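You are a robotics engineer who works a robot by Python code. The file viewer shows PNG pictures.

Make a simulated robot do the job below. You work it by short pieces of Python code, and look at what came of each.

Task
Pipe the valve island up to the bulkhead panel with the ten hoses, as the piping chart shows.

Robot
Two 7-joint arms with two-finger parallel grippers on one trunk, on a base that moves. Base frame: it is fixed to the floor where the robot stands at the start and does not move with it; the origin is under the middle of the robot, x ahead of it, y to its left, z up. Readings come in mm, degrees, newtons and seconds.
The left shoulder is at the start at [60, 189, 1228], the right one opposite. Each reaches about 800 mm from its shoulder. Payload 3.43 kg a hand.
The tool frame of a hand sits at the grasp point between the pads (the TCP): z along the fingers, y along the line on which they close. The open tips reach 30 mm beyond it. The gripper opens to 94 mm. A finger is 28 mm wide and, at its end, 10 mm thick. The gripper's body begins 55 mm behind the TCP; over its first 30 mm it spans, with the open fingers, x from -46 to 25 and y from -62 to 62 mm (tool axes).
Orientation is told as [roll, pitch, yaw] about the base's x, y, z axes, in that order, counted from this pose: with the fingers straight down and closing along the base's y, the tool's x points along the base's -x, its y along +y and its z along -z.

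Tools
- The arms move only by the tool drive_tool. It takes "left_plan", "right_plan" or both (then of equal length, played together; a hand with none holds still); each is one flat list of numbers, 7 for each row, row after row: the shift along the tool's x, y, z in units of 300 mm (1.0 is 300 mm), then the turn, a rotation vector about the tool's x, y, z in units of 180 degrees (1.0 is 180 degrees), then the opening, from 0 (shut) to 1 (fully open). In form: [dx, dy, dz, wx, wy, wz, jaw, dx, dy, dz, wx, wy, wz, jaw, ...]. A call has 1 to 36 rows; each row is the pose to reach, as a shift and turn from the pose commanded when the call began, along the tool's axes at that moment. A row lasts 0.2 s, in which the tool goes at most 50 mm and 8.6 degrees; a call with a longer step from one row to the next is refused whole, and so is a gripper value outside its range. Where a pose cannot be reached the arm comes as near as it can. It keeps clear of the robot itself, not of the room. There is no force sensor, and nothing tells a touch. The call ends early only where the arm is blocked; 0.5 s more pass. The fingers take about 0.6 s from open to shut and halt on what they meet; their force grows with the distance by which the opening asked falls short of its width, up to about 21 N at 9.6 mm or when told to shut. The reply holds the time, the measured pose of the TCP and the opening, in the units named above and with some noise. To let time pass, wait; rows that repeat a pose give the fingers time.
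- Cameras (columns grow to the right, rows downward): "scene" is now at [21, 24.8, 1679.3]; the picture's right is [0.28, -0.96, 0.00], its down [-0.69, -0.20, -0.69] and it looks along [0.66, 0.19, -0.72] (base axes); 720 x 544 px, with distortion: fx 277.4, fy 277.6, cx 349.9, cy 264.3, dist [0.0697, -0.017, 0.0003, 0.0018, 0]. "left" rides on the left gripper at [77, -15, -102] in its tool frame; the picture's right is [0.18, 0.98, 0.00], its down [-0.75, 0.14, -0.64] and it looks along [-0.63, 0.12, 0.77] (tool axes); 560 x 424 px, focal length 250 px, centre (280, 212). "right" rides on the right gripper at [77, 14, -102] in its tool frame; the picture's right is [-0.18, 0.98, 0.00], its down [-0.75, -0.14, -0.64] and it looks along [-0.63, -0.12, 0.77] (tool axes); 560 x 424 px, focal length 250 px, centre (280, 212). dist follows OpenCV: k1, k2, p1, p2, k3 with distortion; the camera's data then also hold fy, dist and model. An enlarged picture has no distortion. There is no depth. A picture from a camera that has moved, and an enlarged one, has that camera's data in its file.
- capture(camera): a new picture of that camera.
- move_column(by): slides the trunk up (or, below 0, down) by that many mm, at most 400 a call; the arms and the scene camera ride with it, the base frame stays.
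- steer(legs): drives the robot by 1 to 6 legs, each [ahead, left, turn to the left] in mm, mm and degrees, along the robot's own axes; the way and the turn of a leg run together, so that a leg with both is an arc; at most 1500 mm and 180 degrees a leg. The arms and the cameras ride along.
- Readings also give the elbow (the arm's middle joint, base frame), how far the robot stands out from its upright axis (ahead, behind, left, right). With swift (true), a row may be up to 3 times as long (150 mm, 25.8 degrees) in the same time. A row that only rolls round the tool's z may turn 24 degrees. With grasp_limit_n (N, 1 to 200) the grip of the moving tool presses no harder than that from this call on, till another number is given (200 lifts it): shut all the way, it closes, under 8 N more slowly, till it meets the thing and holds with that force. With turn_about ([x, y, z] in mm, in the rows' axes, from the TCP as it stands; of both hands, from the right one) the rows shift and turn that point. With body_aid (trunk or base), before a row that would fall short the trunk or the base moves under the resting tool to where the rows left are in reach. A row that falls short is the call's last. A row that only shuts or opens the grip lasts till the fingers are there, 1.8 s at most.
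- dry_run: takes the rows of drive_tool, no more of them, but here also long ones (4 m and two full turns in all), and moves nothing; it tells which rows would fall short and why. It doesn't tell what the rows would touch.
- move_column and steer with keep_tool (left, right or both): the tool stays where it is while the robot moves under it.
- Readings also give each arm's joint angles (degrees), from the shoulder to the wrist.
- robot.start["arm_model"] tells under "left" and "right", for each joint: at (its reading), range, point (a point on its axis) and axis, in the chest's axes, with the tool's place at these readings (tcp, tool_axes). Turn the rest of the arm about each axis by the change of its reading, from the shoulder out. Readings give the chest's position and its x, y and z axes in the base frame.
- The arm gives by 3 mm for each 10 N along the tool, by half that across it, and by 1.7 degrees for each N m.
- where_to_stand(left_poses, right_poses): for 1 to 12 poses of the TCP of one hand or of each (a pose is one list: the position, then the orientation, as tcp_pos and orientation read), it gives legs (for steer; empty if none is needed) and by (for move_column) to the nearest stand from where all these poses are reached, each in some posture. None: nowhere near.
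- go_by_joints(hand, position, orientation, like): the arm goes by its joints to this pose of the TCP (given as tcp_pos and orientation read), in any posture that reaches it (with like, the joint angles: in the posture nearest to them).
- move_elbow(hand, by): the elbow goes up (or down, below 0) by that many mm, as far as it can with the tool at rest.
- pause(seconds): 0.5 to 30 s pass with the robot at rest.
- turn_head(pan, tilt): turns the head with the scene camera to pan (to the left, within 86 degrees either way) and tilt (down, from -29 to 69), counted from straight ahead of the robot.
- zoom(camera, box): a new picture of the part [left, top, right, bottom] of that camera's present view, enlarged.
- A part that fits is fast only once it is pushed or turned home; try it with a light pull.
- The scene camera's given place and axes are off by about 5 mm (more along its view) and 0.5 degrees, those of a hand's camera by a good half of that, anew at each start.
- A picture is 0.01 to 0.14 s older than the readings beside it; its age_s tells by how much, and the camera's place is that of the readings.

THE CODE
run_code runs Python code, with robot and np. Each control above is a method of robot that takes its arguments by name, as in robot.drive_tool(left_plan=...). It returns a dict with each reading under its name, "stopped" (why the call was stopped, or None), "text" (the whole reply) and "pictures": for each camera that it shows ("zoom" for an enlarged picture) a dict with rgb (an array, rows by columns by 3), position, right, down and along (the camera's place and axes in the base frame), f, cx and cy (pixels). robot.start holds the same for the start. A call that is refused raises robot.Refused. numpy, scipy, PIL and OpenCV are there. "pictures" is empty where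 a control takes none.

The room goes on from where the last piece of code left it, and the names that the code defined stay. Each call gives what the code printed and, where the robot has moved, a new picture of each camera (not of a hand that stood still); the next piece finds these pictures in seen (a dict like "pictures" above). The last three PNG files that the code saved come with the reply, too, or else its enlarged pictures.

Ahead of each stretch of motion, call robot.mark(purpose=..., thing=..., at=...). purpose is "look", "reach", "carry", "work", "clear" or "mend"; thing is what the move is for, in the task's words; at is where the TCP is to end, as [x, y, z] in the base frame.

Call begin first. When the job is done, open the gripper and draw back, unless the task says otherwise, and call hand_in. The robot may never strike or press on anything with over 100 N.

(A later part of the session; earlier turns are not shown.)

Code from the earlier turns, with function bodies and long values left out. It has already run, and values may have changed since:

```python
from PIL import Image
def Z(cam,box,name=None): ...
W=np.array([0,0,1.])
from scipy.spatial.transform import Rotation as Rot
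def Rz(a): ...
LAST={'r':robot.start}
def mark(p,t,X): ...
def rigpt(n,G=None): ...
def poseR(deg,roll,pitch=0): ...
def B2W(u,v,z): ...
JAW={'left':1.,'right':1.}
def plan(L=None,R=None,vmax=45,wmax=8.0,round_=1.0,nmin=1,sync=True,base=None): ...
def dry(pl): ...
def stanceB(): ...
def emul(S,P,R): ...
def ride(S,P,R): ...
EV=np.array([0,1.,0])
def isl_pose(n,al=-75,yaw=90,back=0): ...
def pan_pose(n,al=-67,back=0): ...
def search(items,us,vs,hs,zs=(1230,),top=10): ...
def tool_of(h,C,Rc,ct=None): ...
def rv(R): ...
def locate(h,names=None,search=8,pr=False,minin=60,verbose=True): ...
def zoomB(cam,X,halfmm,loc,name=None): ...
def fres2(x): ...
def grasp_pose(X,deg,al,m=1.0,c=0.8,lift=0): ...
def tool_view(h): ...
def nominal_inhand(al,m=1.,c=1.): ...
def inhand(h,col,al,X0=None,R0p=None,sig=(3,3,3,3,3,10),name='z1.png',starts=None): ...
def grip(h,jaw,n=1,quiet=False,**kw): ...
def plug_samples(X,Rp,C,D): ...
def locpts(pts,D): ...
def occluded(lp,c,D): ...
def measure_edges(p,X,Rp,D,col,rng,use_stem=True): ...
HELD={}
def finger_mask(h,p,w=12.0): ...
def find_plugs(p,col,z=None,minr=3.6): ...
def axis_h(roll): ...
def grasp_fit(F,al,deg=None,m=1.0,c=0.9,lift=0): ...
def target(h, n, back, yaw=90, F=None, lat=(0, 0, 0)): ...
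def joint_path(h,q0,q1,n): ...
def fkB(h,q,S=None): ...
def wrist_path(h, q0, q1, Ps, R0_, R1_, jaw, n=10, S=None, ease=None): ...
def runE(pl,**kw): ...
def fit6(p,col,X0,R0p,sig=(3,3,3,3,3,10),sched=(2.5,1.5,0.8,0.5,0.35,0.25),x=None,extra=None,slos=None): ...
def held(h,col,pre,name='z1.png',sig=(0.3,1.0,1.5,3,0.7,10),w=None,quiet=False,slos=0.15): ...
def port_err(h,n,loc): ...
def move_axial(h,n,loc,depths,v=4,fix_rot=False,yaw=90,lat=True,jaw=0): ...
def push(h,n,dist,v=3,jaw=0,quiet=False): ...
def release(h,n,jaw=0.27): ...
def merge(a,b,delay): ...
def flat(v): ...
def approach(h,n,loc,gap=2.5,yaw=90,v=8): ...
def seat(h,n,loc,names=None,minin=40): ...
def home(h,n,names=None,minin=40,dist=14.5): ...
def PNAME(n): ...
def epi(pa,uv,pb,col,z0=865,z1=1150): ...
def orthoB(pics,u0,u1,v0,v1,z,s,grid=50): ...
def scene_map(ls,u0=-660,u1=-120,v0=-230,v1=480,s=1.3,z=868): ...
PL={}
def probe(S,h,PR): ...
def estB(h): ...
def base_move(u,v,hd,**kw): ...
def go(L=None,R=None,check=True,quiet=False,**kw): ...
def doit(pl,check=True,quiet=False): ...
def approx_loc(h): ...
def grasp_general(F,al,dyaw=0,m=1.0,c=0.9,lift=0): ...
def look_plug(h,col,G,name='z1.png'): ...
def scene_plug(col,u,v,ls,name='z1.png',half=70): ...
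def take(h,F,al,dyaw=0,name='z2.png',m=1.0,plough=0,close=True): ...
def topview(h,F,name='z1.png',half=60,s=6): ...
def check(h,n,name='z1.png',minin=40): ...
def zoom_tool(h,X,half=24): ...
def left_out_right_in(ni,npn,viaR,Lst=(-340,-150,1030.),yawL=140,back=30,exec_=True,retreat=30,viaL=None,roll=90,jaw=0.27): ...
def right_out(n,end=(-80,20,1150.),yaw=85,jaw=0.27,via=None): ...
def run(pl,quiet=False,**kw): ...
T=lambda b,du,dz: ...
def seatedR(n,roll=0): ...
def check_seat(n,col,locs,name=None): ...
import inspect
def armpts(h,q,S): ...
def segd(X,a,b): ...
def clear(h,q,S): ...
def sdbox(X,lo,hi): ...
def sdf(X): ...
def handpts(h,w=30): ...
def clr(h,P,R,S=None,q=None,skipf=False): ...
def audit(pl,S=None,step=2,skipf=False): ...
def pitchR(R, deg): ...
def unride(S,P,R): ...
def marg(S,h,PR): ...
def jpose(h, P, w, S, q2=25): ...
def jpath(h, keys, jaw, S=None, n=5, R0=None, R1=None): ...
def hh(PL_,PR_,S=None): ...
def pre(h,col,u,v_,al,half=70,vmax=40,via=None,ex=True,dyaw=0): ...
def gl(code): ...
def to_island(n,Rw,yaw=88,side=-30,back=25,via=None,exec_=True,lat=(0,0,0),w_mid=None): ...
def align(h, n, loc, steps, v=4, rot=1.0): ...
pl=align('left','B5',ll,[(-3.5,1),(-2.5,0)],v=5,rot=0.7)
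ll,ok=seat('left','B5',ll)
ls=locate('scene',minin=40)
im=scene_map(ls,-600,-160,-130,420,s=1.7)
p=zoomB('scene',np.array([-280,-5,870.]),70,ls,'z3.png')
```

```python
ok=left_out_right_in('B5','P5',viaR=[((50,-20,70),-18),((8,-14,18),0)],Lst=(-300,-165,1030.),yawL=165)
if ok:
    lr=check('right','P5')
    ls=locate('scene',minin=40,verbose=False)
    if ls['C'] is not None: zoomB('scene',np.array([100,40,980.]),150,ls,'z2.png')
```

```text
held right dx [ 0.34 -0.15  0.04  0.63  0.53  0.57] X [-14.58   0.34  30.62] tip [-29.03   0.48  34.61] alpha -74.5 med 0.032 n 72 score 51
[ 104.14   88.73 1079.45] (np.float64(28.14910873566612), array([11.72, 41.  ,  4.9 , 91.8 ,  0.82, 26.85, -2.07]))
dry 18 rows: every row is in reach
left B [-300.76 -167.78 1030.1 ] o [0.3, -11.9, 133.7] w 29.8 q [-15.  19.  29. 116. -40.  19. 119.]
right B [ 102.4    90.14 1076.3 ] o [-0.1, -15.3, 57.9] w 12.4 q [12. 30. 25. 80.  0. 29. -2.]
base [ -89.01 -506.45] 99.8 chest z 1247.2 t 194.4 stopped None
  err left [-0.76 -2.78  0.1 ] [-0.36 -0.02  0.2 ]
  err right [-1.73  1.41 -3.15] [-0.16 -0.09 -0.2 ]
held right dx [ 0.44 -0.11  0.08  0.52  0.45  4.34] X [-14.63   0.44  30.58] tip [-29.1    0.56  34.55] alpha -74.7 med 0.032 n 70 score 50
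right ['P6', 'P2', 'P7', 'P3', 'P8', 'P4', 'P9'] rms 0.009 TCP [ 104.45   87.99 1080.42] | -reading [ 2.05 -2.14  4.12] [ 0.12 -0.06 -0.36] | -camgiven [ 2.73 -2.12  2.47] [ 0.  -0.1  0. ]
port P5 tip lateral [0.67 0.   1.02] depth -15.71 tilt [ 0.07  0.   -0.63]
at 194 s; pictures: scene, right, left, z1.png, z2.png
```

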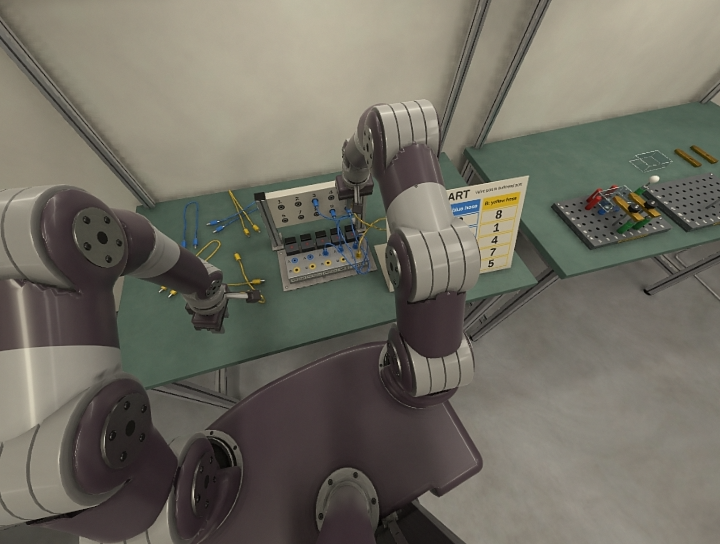

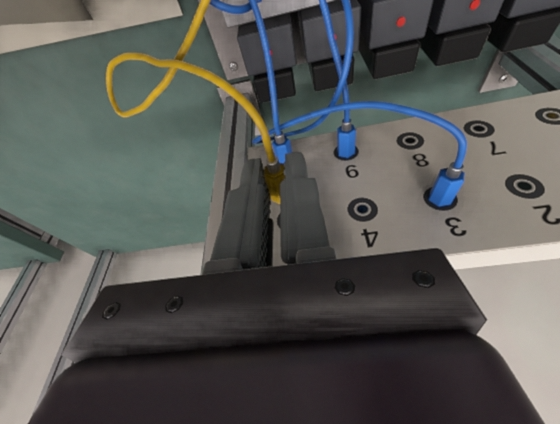

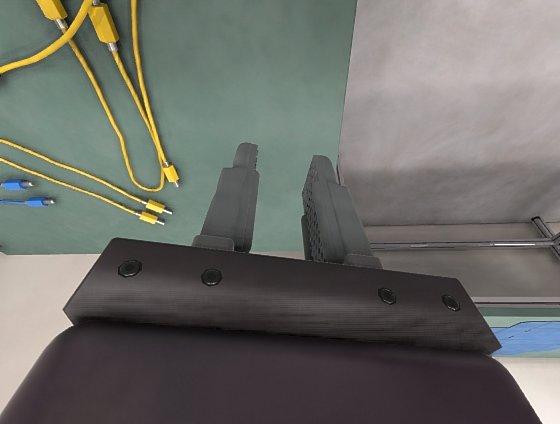

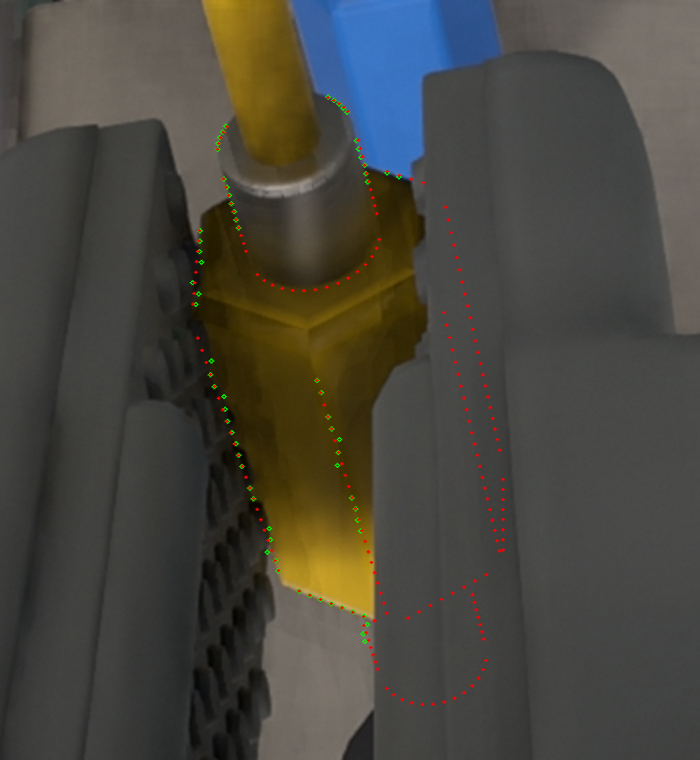

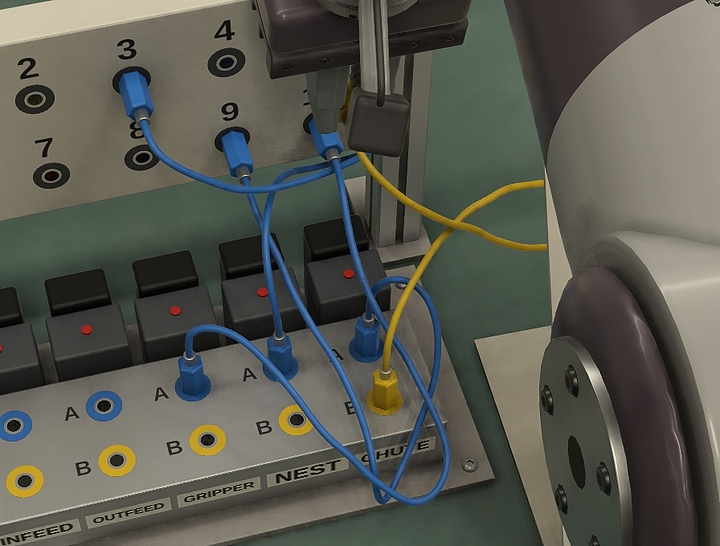

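```python
lr,ok=seat('right','P5',lr);print(ok)
```

```text
right ['P2', 'P7', 'P3', 'P8', 'P4', 'P9', 'P10'] rms 0.016 TCP [ 103.63  110.55 1079.73] | -reading [ 1.29 -2.73  1.83] [ 0.08 -0.03 -0.32] | -camgiven [ 1.02 -0.81  3.48] [-0.08  0.05 -0.07]
port P5 tip lateral [-0.2   0.    0.29] depth 6.84 tilt [ 0.03  0.   -0.59]
right ['P7', 'P3', 'P8', 'P4', 'P9', 'P10'] rms 0.008 TCP [ 103.74  118.42 1080.21] | -reading [ 1.56 -1.45  2.51] [-0.11  0.08 -0.35] | -camgiven [ 2.43 -1.6   2.39] [-0.13  0.01 -0.07]
port P5 tip lateral [-0.12  0.    0.34] depth 14.40 tilt [-0.66  0.   -0.55]
NOT HOME
False
at 197 s; pictures: scene, right, 1624_zoom.png, 1625_zoom.png, 1626_zoom.png
```

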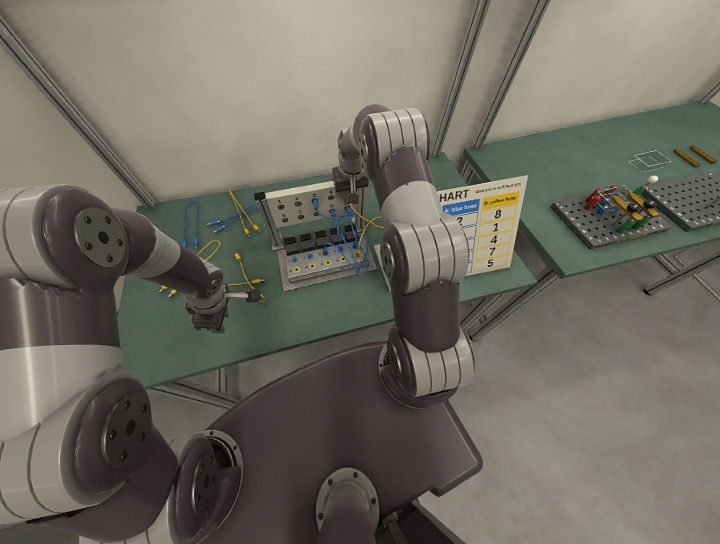

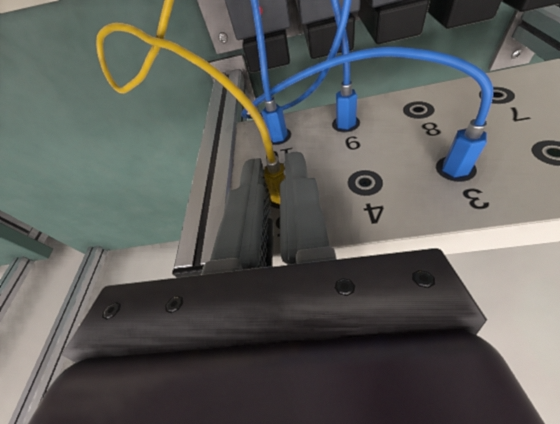

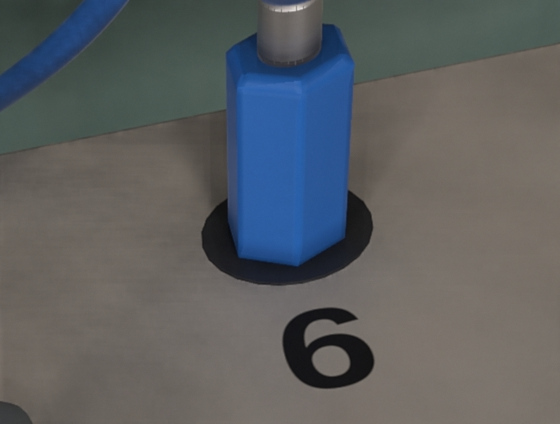

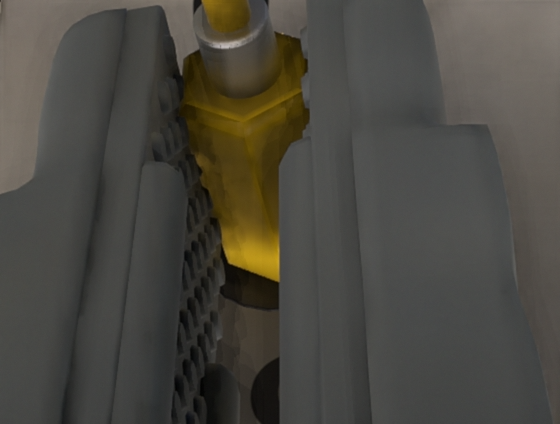

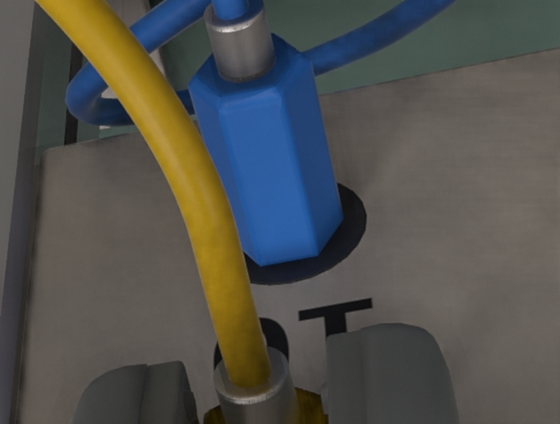

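```python
for i in range(2):
    lr=check('right','P5')
ls=locate('scene',minin=40,verbose=False)
zoomB('scene',rigpt('P5')-10*EV,30,ls,'z2.png');
```

```text
held right dx [ 0.37 -0.23  0.02  0.59  0.34  3.94] X [-14.55   0.37  30.68] tip [-29.01   0.46  34.67] alpha -74.6 med 0.025 n 67 score 48
right ['P7', 'P3', 'P8', 'P4', 'P9', 'P10'] rms 0.008 TCP [ 103.73  118.42 1080.21] | -reading [ 1.55 -1.45  2.51] [-0.11  0.08 -0.35] | -camgiven [ 2.42 -1.6   2.39] [-0.13  0.01 -0.07]
port P5 tip lateral [-0.03  0.    0.2 ] depth 14.34 tilt [-0.74  0.   -0.66]
held right dx [ 0.37 -0.23  0.02  0.63  0.31  3.94] X [-14.54   0.37  30.68] tip [-29.     0.45  34.68] alpha -74.5 med 0.024 n 66 score 48
right ['P7', 'P3', 'P8', 'P4', 'P9', 'P10'] rms 0.008 TCP [ 103.74  118.43 1080.21] | -reading [ 1.56 -1.45  2.51] [-0.11  0.08 -0.35] | -camgiven [ 2.43 -1.6   2.39] [-0.13  0.01 -0.07]
port P5 tip lateral [-0.02  0.    0.19] depth 14.34 tilt [-0.78  0.   -0.69]
at 197 s; pictures: z1.png, z2.png
```

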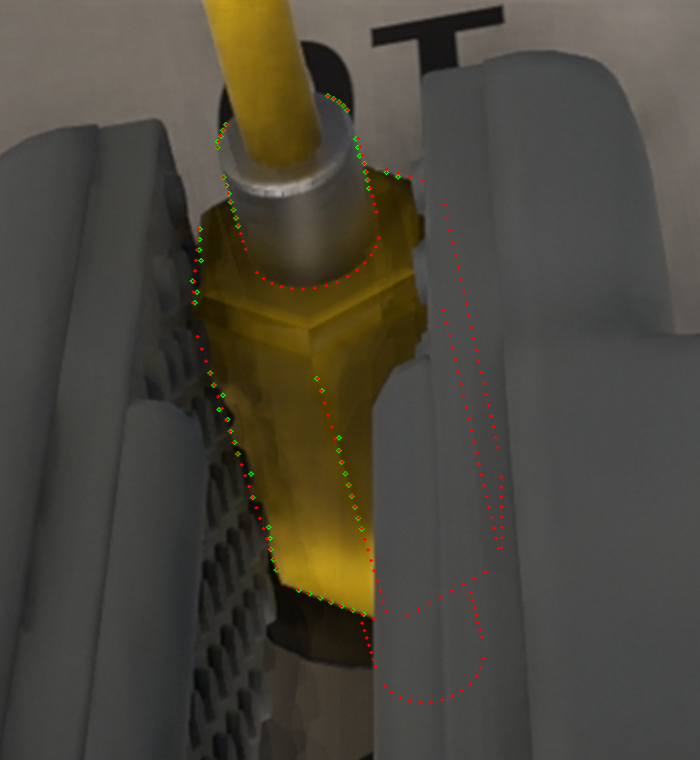

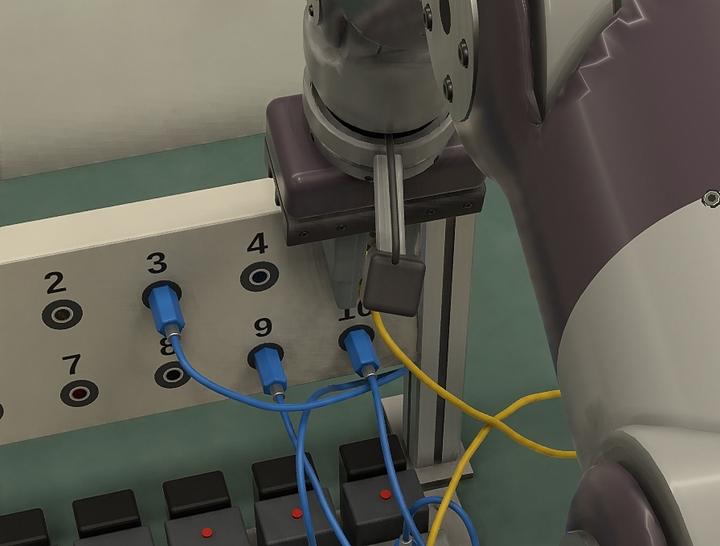

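```python
push('right','P5',2.5,v=3,quiet=True);lr=check('right','P5')
push('right','P5',-12,v=5,quiet=True);lr=check('right','P5')
```

```text
held right dx [ 0.35 -0.29  0.01  0.72  0.32  3.67] X [-14.52   0.35  30.74] tip [-28.97   0.43  34.76] alpha -74.4 med 0.027 n 67 score 48
right ['P7', 'P3', 'P8', 'P4', 'P9', 'P10'] rms 0.008 TCP [ 103.78  118.6  1080.34] | -reading [ 1.57 -1.41  2.44] [-0.04  0.09 -0.41] | -camgiven [ 2.95 -1.53  2.64] [-0.06 -0.07  0.01]
port P5 tip lateral [0.01 0.   0.03] depth 14.35 tilt [-1.19  0.   -0.64]
held right dx [ 0.41 -0.13  0.07  0.27  0.47  3.93] X [-14.61   0.41  30.6 ] tip [-29.1    0.53  34.51] alpha -74.9 med 0.020 n 67 score 52
right ['P7', 'P3', 'P8', 'P4', 'P9', 'P10'] rms 0.008 TCP [ 103.98  117.93 1079.8 ] | -reading [ 1.57 -1.96  2.5 ] [-0.05  0.07 -0.35] | -camgiven [ 1.96 -2.27  2.28] [-0.17 -0.09  0.02]
port P5 tip lateral [-0.1   0.    0.53] depth 14.27 tilt [ 0.45  0.   -0.35]
at 199 s; pictures: scene, z1.png
```

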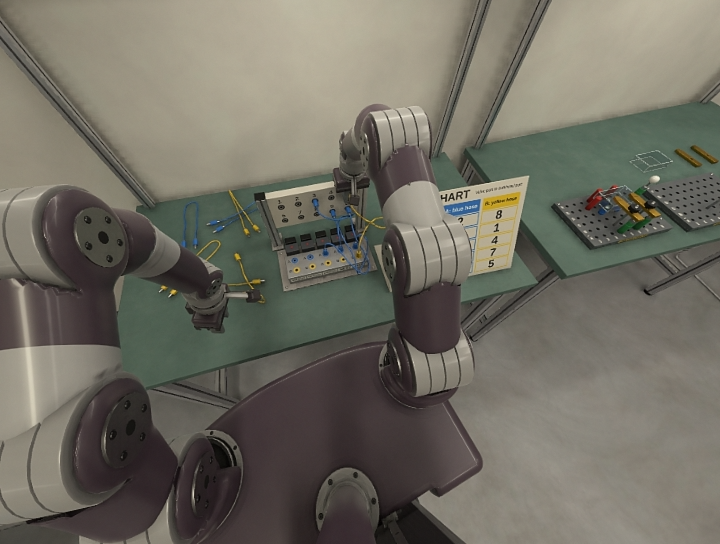

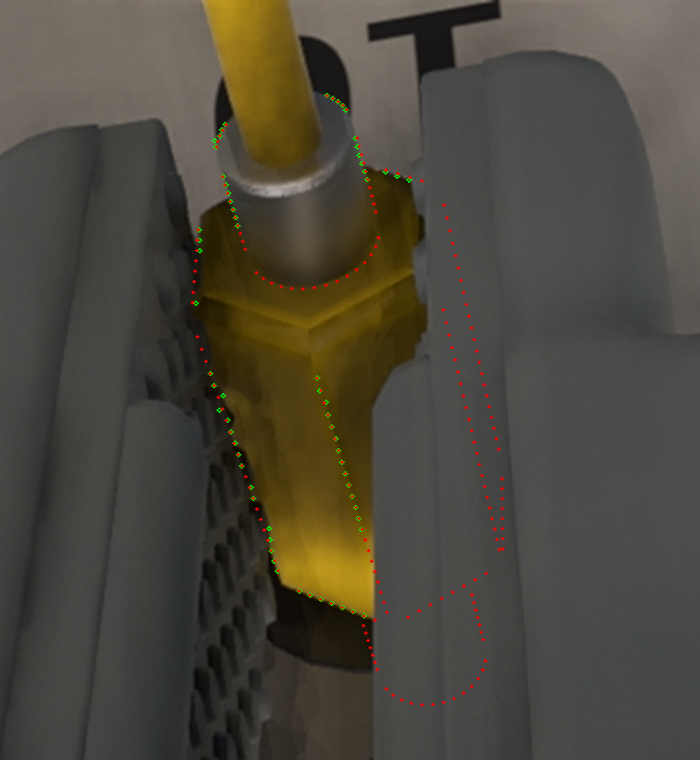

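```python
exec(inspect.getsource(home).replace('dep<14.4','dep<14.1'))
ls=locate('scene',minin=40,verbose=False)
PL['H5a']=scene_plug('y',-300,145,ls,None);PL['H5b']=scene_plug('y',-433,-4,ls,None,half=40)
items=[('left',grasp_general(PL['H5b'],-77)),('right',grasp_general(PL['H5a'],-67))]
for S_ in((-270,-400,100,1245),(-250,-440,100,1245),(-220,-460,105,1245),(-200,-480,110,1245),(-150,-480,115,1245),(-230,-420,110,1245)):
    print(S_,[(int(marg(S_,h,PR)[0]),np.round(marg(S_,h,PR)[1]) if marg(S_,h,PR)[1] is not None else None) for h,PR in items])
    print('   L rides to',ride(S_,*estB('left'))[0])
```

```text
[[-298.  143.  107.  367.]]
X [-297.62  139.8   871.  ] deg 107.1 roll 0.3 pitch -0.0 med 0.060 [173] score 104
[[-483.   36.  316.  219.]]
X [-478.35   33.4   871.  ] deg 322.4 roll -6.1 pitch 0.0 med 0.259 [73] score 23
(-270, -400, 100, 1245) [(20, array([  -2.,   71.,   -4.,   88.,   16.,   35., -150.])), (57, array([-17.,  47.,  37.,  79.,  31.,  -7., -22.]))]
   L rides to [-481.66  -59.2  1027.9 ]
(-250, -440, 100, 1245) [(10, array([   0.,   80.,  -12.,   78.,   13.,   44., -147.])), (48, array([-17.,  53.,  34.,  69., -59.,   4.,  68.]))]
   L rides to [-461.66  -99.2  1027.9 ]
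(-220, -460, 105, 1245) [(-1, array([  -3.,   86.,   -9.,   58.,   10.,   56., -146.])), (49, array([-14.,  59.,  23.,  72., -54.,   6.,  65.]))]
   L rides to [-460.56 -138.94 1027.9 ]
(-200, -480, 110, 1245) [(-99, None), (46, array([ -9.,  59.,  26.,  66., -39.,   8.,  50.]))]
   L rides to [-467.62 -181.13 1027.9 ]
(-150, -480, 115, 1245) [(-99, None), (44, array([ -9.,  62.,  22.,  66., -41.,  10.,  57.]))]
   L rides to [-442.65 -205.59 1027.9 ]
(-230, -420, 110, 1245) [(6, array([  -8.,   83.,  -13.,   71.,   11.,   49., -148.])), (57, array([-10.,  50.,  32.,  83.,  36.,  -8., -24.]))]
   L rides to [-497.62 -121.13 1027.9 ]
at 199 s; pictures: 1711_zoom.png, 1712_zoom.png, 1713_zoom.png
```

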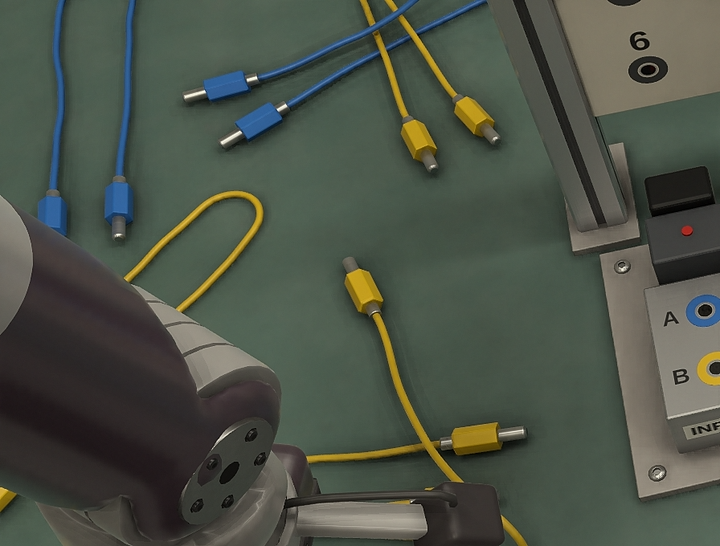

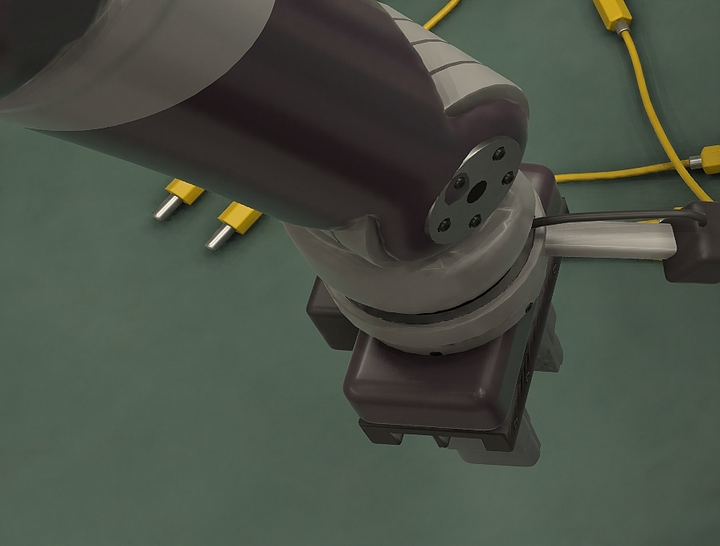

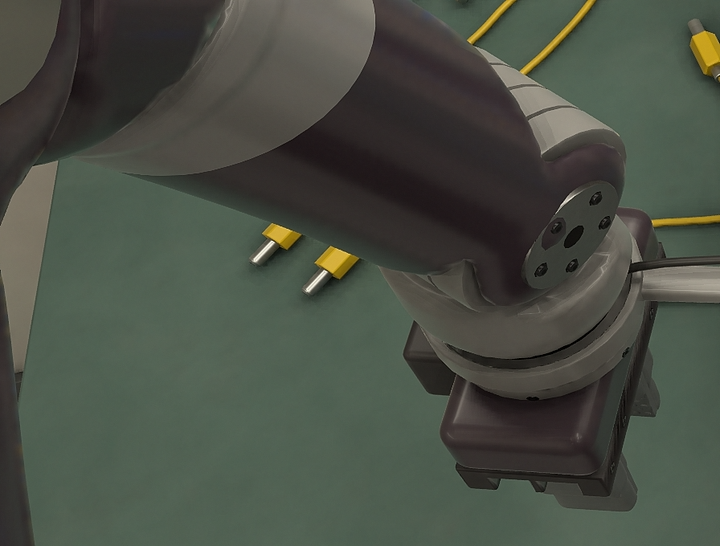

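```python
def mkF(u,v_,deg,col): 
    F=dict(X=np.array([u,v_,871.3]),deg=deg,R=poseR(deg,30,0) if False else PL['H2a']['R'],col=col);F['R']=Rz(deg-PL['H2a']['deg'])@PL['H2a']['R'];return F
PL['H5b']=mkF(-434,-4,178,'y')
items=[('left',grasp_general(PL['H5b'],-77)),('right',grasp_general(PL['H5a'],-67)),('left',isl_pose('B4',-77,86,-5)),('right',pan_pose('P7',-67,-5))]
res=search(items,range(-260,-80,20),(-470,-490,-505,-520),range(90,121,5),(1245,),top=12)
for m_,S_,ms in res[:3]: print([np.round(marg(S_,h,PR)[1]) for h,PR in items])
print(np.round(marg((-148,-505,100,1245),*items[2])[1]))
```

```text
25 (-220, -470, 95, 1245) [31, 41, 25, 44]
25 (-200, -470, 105, 1245) [26, 46, 25, 49]
25 (-200, -490, 100, 1245) [25, 37, 25, 43]
24 (-240, -470, 90, 1245) [32, 37, 24, 42]
24 (-220, -490, 90, 1245) [30, 31, 24, 38]
24 (-220, -505, 90, 1245) [28, 27, 24, 35]
23 (-220, -470, 90, 1245) [33, 35, 23, 42]
23 (-220, -490, 95, 1245) [27, 34, 23, 41]
23 (-200, -505, 95, 1245) [26, 29, 23, 38]
23 (-200, -490, 95, 1245) [28, 32, 23, 41]
23 (-200, -520, 95, 1245) [23, 23, 25, 36]
23 (-200, -505, 100, 1245) [23, 36, 23, 41]
[array([-11.,  62.,   9.,  90., -34.,  24., 126.]), array([-23.,  68.,  15.,  62., -20.,  13.,  30.]), array([-71.,  95.,   3.,  47.,  73., -63., 146.]), array([ 3., 41., 19., 87., -5., 10.,  7.])]
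[array([-19.,  68.,   3.,  84., -28.,  29., 117.]), array([-15.,  62.,  22.,  67., -36.,   9.,  47.]), array([-76.,  95.,   4.,  46.,  70., -61., 147.]), array([ 12.,  35.,  24.,  93., -12.,   6.,  14.])]
[array([-14.,  68.,   4.,  82., -27.,  29., 116.]), array([-19.,  71.,  12.,  61., -19.,  15.,  29.]), array([-71.,  95.,   4.,  46.,  69., -61., 147.]), array([ 6., 41., 20., 85., -8., 11., 11.])]
[-66.  80.  28.  44.  61. -61. 155.]
at 199 s; pictures: none, as the robot has not moved
```

```python
right_out('P5',end=(-90,60,1150.),yaw=100)
for S_ in((-190,-505,100,1245),(-170,-505,100,1245),(-190,-490,100,1245)):
    print(S_,[probe(S_,h,PR) for h,PR in items])
ls=locate('scene',minin=40,verbose=False);lr=locate('right',minin=40)
ims=[check_seat('P5','y',[('scene',ls)]),check_seat('B5','y',[('scene',ls)])]
Image.fromarray(np.hstack(ims)).save('z1.png')
```

```text
dry 7 rows: every row is in reach
left B [-301.55 -167.44 1030.3 ] o [0.3, -12.0, 133.9] w 29.8 q [-15.  19.  29. 116. -40.  19. 119.]
right B [ -90.09   60.98 1147.7 ] o [0.2, -15.2, 69.2] w 30.1 q [-12.  26.  21.  79.  -4.  40.  14.]
base [ -89.01 -506.45] 99.8 chest z 1246.8 t 202.3 stopped None
  err right [-0.09  0.98 -2.3 ] [0.16 0.23 0.65]
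(-190, -505, 100, 1245) [([], -100.0), ([[75.0, 0.0, 0.0]], 0.0), ([[0.0, -75.0, 0.0]], -100.0), 'ok']
(-170, -505, 100, 1245) [([], -100.0), ([[75.0, 75.0, 0.0]], 0.0), ([[0.0, -75.0, 0.0]], -100.0), 'ok']
(-190, -490, 100, 1245) ['ok', ([[75.0, 0.0, 0.0]], 0.0), ([[0.0, -75.0, 0.0]], -100.0), 'ok']
right ['P1', 'P6', 'P7', 'P3', 'P8', 'P4', 'P9', 'P5', 'P10'] rms 0.005 TCP [ -89.07   59.89 1150.29] | -reading [ 1.02 -1.08  2.59] [-0.   -0.   -0.39] | -camgiven [ 0.62 -0.2   1.89] [-0.16 -0.1  -0.1 ]
P5 seat dx [-0.93  0.25 -0.54  0.11  0.07 -0.36] n 35 score 12 med 0.135
B5 seat dx [-0.02  0.   -0.19  0.21 -0.57  9.3 ] n 97 score 56 med 0.053
at 202 s; pictures: scene, right, z1.png
```

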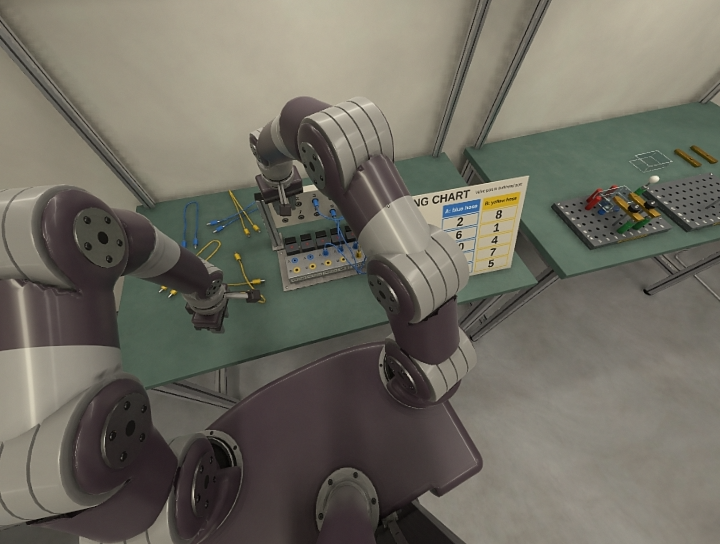

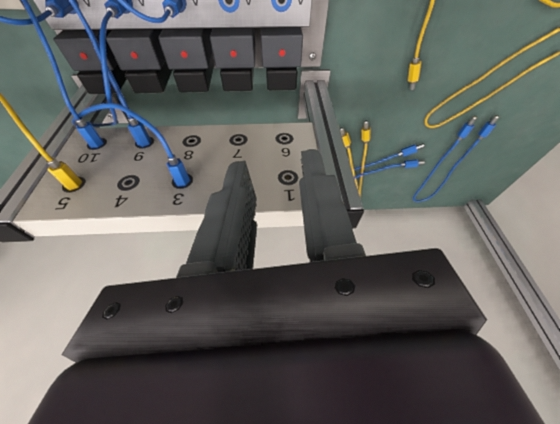

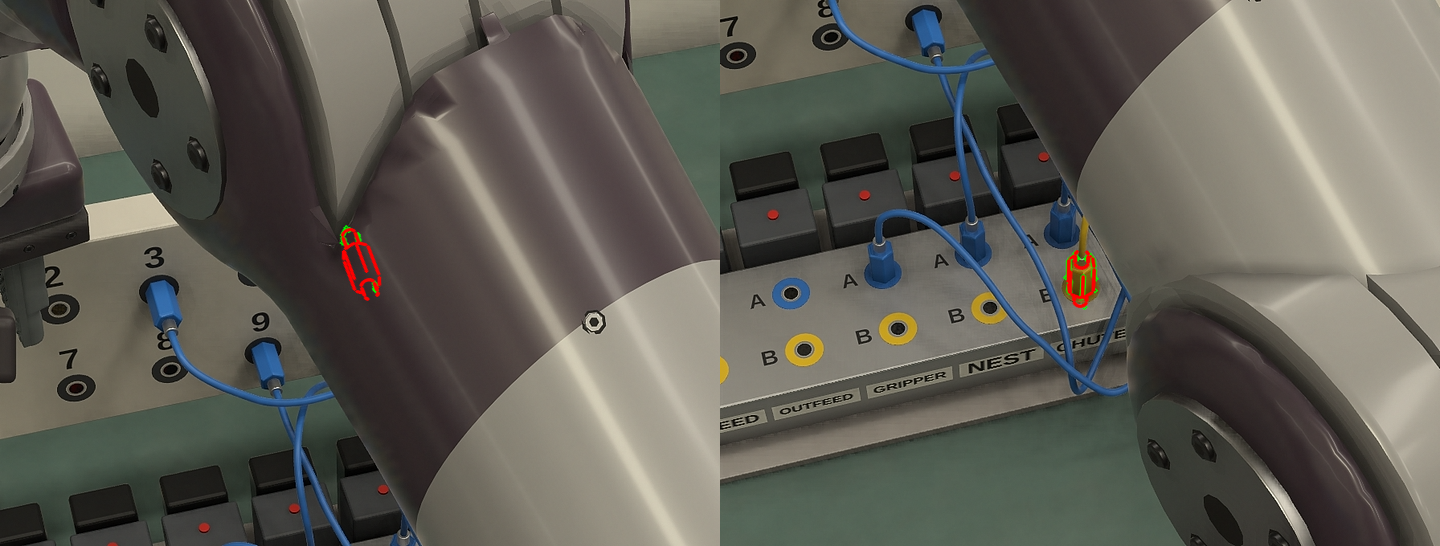

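```python
Image.fromarray(check_seat('P5','y',[('right',lr)])).save('z1.png')
def drytest(S_,h,PR):
    P,R=emul(S_,*PR);P0,R0c=estB(h);q0=np.array(LAST['r'][h+'_joint angles']);q1=marg(stanceB(),h,(P,R))[1]
    wp=wrist_path(h,q0,q1,[P0,P+np.array([-30,-10,50]),P],R0c,R,0.3)
    pl=plan(**{h[0].upper():wp},base={h:(P0,R0c)});print(S_,end=' ');return dry(pl)
for S_ in((-190,-505,100,1245),(-170,-505,100,1245),(-150,-505,100,1245),(-190,-490,100,1245),(-190,-520,100,1245),(-190,-505,95,1245)):
    drytest(S_,'left',isl_pose('B4',-77,86,-6))
print(probe((-89,-506,100,1245),'left',isl_pose('B5',-79,82,-5)))
```

```text
P5 seat dx [-0.12 -0.25 -0.05 -0.64 -0.89 63.81] n 158 score 137 med 0.023
(-190, -505, 100, 1245) dry 16 rows: left hand would fall short: row 16 (row 16: the arm would meet the robot's body; short by 14.0 mm and 5.0 degrees; the last pose is in reach with the trunk moved by -50.0 mm; with body_aid the robot looks for a place from which the rows are in reach)
(-170, -505, 100, 1245) dry 16 rows: left hand would fall short: row 16 (row 16: the arm would meet the robot's body; short by 8.0 mm and 3.0 degrees; the last pose is in reach with the trunk moved by -50.0 mm; with body_aid the robot looks for a place from which the rows are in reach)
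(-150, -505, 100, 1245) dry 16 rows: every row is in reach
(-190, -490, 100, 1245) dry 16 rows: left hand would fall short: row 16 (row 16: the arm would meet the robot's body; short by 22.0 mm and 9.0 degrees; the last pose is in reach with the trunk moved by -100.0 mm; with body_aid the robot looks for a place from which the rows are in reach)
(-190, -520, 100, 1245) dry 16 rows: left hand would fall short: row 16 (row 16: the arm would meet the robot's body; short by 10.0 mm and 4.0 degrees; the last pose is in reach with the trunk moved by -50.0 mm; with body_aid the robot looks for a place from which the rows are in reach)
(-190, -505, 95, 1245) dry 17 rows: left hand would fall short: row 17 (row 17: the arm would meet the robot's body; short by 6.0 mm and 2.0 degrees; the last pose is in reach with the trunk moved by -50.0 mm; with body_aid the robot looks for a place from which the rows are in reach)
([], -100.0)
at 202 s; pictures: scene, z1.png
```

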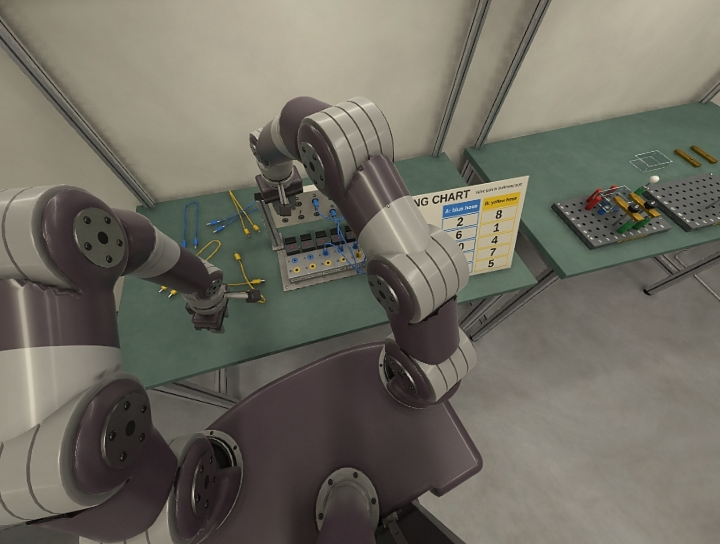

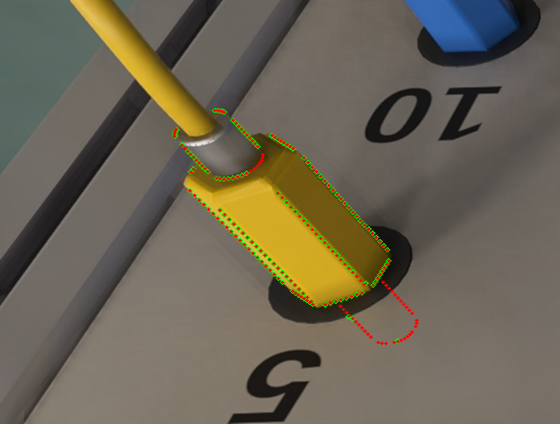

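```python
for S_ in((-150,-505,100,1245),(-145,-505,100,1245),(-145,-505,104,1245),(-130,-505,108,1245)):
    print(S_,[(int(marg(S_,h,PR)[0]),np.round(marg(S_,h,PR)[1])) for h,PR in items])
    drytest(S_,'left',isl_pose('B4',-77,84,-7))
```

```text
(-150, -505, 100, 1245) [(24, array([ -7.,  71.,   1.,  79., -26.,  31., 108.])), (27, array([-23.,  83.,   1.,  49., -15.,  25.,  28.])), (18, array([-66.,  80.,  28.,  42.,  62., -61., 154.])), (39, array([  0.,  44.,  19.,  79., -15.,  15.,  23.]))]
(-150, -505, 100, 1245) dry 16 rows: every row is in reach
(-145, -505, 100, 1245) [(24, array([ -7.,  71.,   1.,  79., -26.,  31., 108.])), (26, array([-23.,  83.,   3.,  46., -14.,  26.,  28.])), (16, array([-66.,  80.,  26.,  46.,  61., -62., 156.])), (39, array([ -1.,  47.,  13.,  83., -16.,  15.,  25.]))]
(-145, -505, 100, 1245) dry 16 rows: every row is in reach
(-145, -505, 104, 1245) [(21, array([-11.,  74.,  -2.,  76., -24.,  33., 105.])), (29, array([-20.,  77.,  10.,  49., -17.,  23.,  31.])), (17, array([-69.,  83.,  22.,  47.,  60., -60., 155.])), (41, array([  4.,  44.,  16.,  85., -18.,  13.,  26.]))]
(-145, -505, 104, 1245) dry 16 rows: left hand would fall short: row 16 (row 16: the arm would meet the robot's body; short by 7.0 mm and 3.0 degrees; the last pose is in reach with the trunk moved by -50.0 mm; with body_aid the robot looks for a place from which the rows are in reach)
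(-130, -505, 108, 1245) [(18, array([-13.,  77.,  -4.,  72., -22.,  36., 102.])), (32, array([-17.,  77.,   7.,  54., -20.,  21.,  35.])), (17, array([-70.,  80.,  29.,  41.,  58., -59., 155.])), (43, array([  7.,  41.,  20.,  86., -22.,  12.,  31.]))]
(-130, -505, 108, 1245) dry 16 rows: left hand would fall short: row 16 (row 16: the arm would meet the robot's body; short by 17.0 mm and 7.0 degrees; the last pose is in reach with the trunk moved by -50.0 mm; with body_aid the robot looks for a place from which the rows are in reach)
at 202 s; pictures: scene
```

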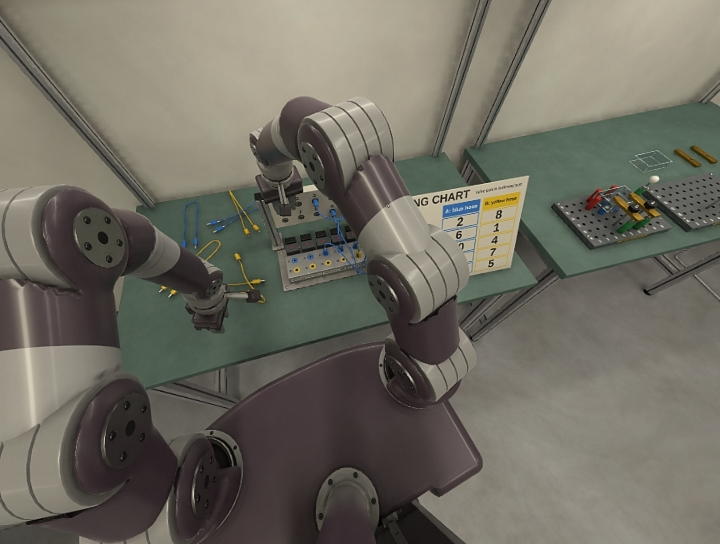

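```python
S=stanceB()
print([(int(marg(S,h,PR)[0]),np.round(marg(S,h,PR)[1]) if marg(S,h,PR)[1] is not None else None) for h,PR in items])
for yaw in(86,90,95):
    PR=isl_pose('B4',-77,yaw,-7);print(yaw,marg(S,'left',PR));drytest(S,'left',PR)
print(marg(S,'right',grasp_general(PL['H5a'],-67,lift=50)))
```

```text
[(24, array([  0.,  71.,   3.,  75., -26.,  31., 100.])), (-99, None), (9, array([-61.,  68.,  47.,  44.,  54., -63., 162.])), (36, array([ -7.,  50.,  12.,  79., -21.,  19.,  36.]))]
86 (np.float64(10.24442575835667), array([-61.21,  68.  ,  48.14,  41.65,  53.78, -62.77, 161.76]))
(np.float64(-89.00838468731759), np.float64(-506.45095718856635), np.float64(99.79875175861507), 1246.8) dry 16 rows: every row is in reach
90 (np.float64(12.851965511996013), array([-62.6 ,  71.  ,  43.19,  42.19,  59.92, -63.76, 159.15]))
(np.float64(-89.00838468731759), np.float64(-506.45095718856635), np.float64(99.79875175861507), 1246.8) dry 17 rows: every row is in reach
95 (np.float64(17.476916199019726), array([-64.07,  74.  ,  41.06,  37.48,  68.02, -64.58, 153.97]))
(np.float64(-89.00838468731759), np.float64(-506.45095718856635), np.float64(99.79875175861507), 1246.8) dry 17 rows: every row is in reach
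(np.float64(13.460652536661733), array([-28.18,  92.  ,  -9.91,  35.38, -12.13,  41.54,  28.5 ]))
at 202 s; pictures: scene
```

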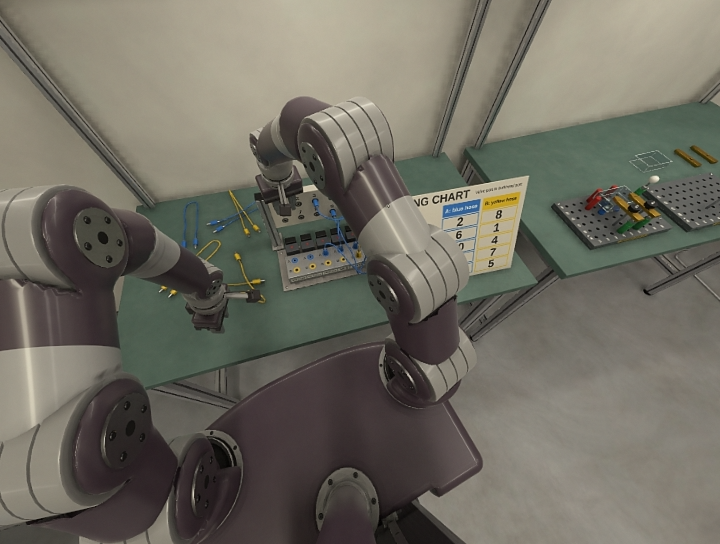

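```python
G=grasp_general(PL['H5b'],-77,lift=25)
mark('reach','yellow hose plug',B2W(*G[0]))
r=base_move(-142,-503,100)
Gh=(G[0]+np.array([-14,0,0.]),G[1])
pl=plan(L=[(Gh[0]+np.array([5,-15,35]),G[1],0.32),(Gh[0],G[1],0.32,18)],base={'left':estB('left')},vmax=40);audit(pl,skipf=True);d=dry(pl)
if 'every row' in d['text']:
    runE(pl);F=look_plug('left','y',PL['H5b']);topview('left',F,'z2.png')
```

```text
left B [-355.76 -163.86 1029.7 ] o [0.3, -11.9, 134.1] w 29.8 q [-15.  18.  29. 116. -40.  19. 119.]
right B [-146.81   63.5  1147.5 ] o [0.0, -15.2, 69.4] w 30.1 q [-12.  26.  21.  79.  -4.  40.  14.]
base [-141.79 -500.01] 100.1 chest z 1248.2 t 203.9 stopped None
left 0:m32/t216 2:m34/t184 4:m27/t152 6:m24/t121 7:m24/t106
dry 7 rows: every row is in reach
left B [-425.3    -3.86  918.9 ] o [0.0, -13.1, 146.6] w 29.8 q [ -5.  60.  16.  73. -25.  32. 105.]
right B [-144.22   63.09 1148.9 ] o [0.0, -15.2, 69.4] w 30.1 q [-12.  26.  21.  79.  -4.  40.  14.]
base [-141.57 -499.99] 100.1 chest z 1247.5 t 205.9 stopped None
  err left [ 1.32  0.89 -3.09] [ 0.   0.1 -0. ]
X [-433.92   -5.65  871.12] deg 176.7 roll -0.3 pitch -0.3 med 0.010 [186] score 175
at 206 s; pictures: scene, right, left, z1.png, z2.png
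```

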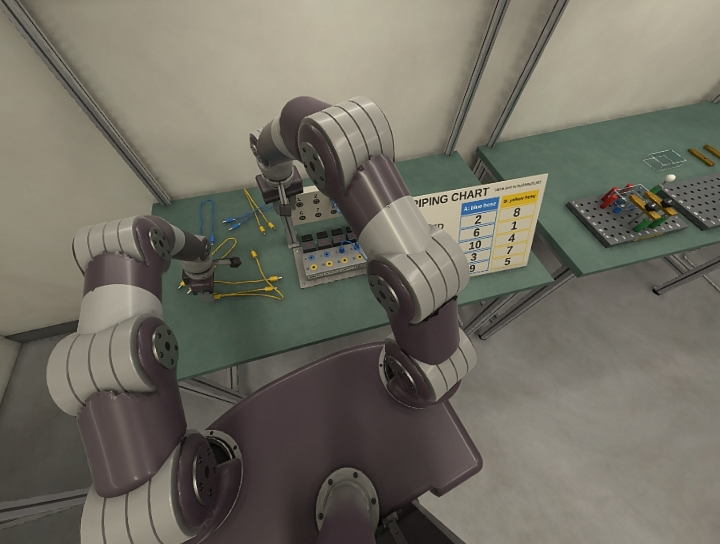

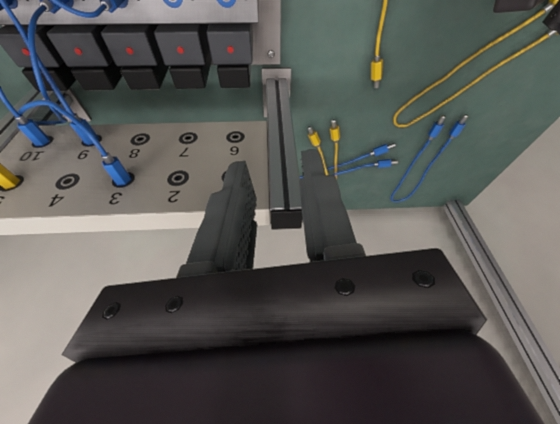

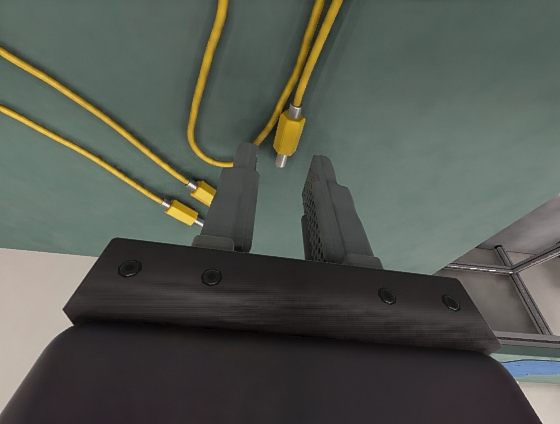

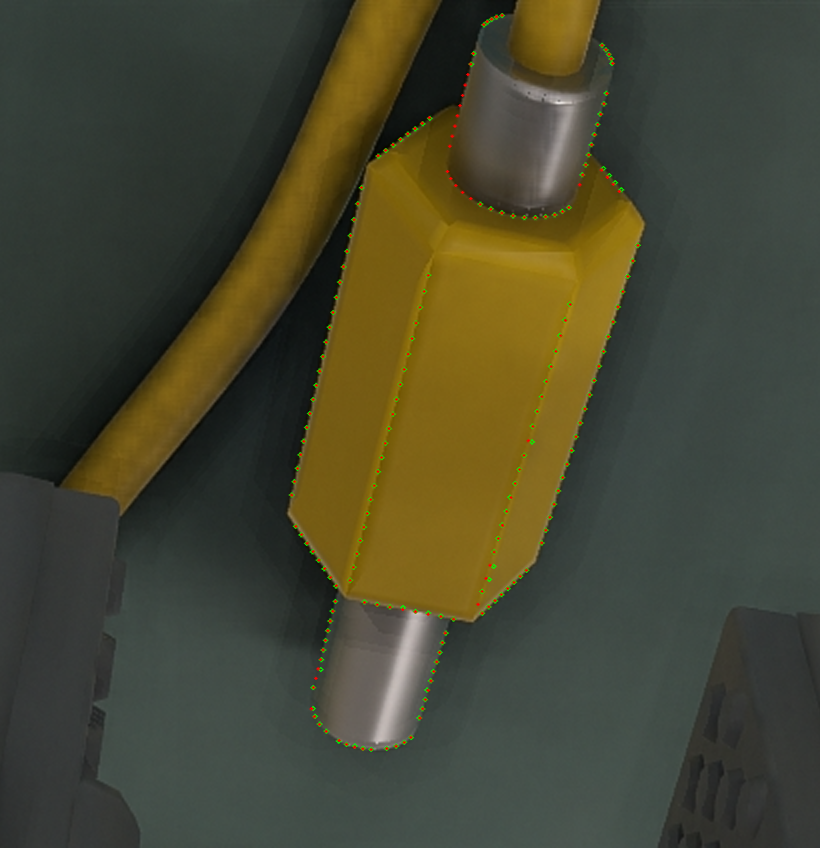

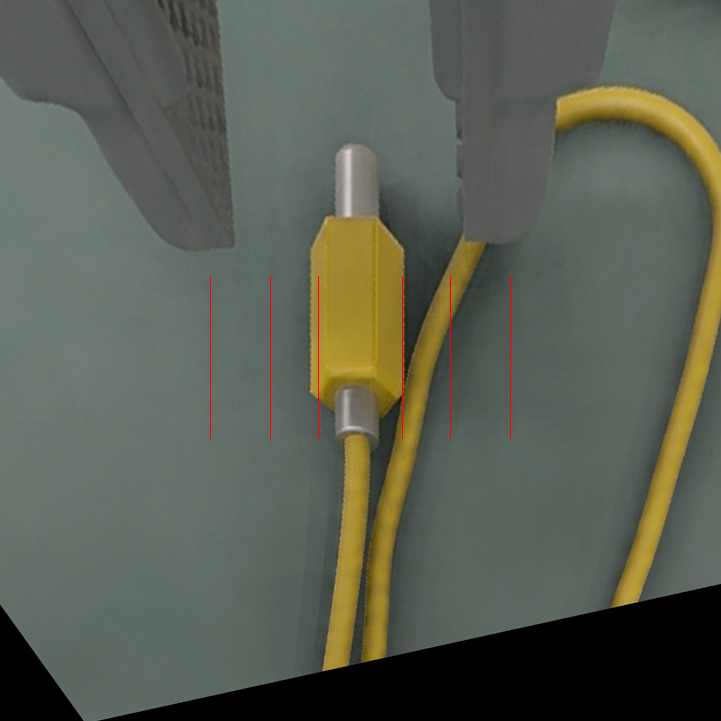

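```python
al=-77;Pg,Rg=grasp_general(F,al);dd=flat(F['R'][:,2]);e=np.cross(dd,W);print(dd,e)
j=JAW['left'];A=Pg+43*dd-5.3*e
mark('reach','yellow hose plug',B2W(*Pg))
go(L=[(A+8*W,Rg,j,18),(A,Rg,j,8),(Pg+10*dd-5.3*e,Rg,j,10),(Pg,Rg,j,8)],round_=0,quiet=True)
Fp=inhand('left','y',al,Rg.T@(F['X']-Pg),Rg.T@F['R'],name='z1.png');Fp['col']='y'
Z('left',[190,80,400,239],'z2.png');
```

```text
[-1.    0.06  0.  ] [ 0.06  1.   -0.  ]
dry 8 rows: every row is in reach
inhand left dx [ 0.36 -0.13 -0.69  0.15  0.25 -0.07] X [-14.14   0.24  30.78] tip [-28.74   0.28  34.22] alpha -76.7 med 0.009 n 172 score 162
at 208 s; pictures: scene, left, z1.png, z2.png
```

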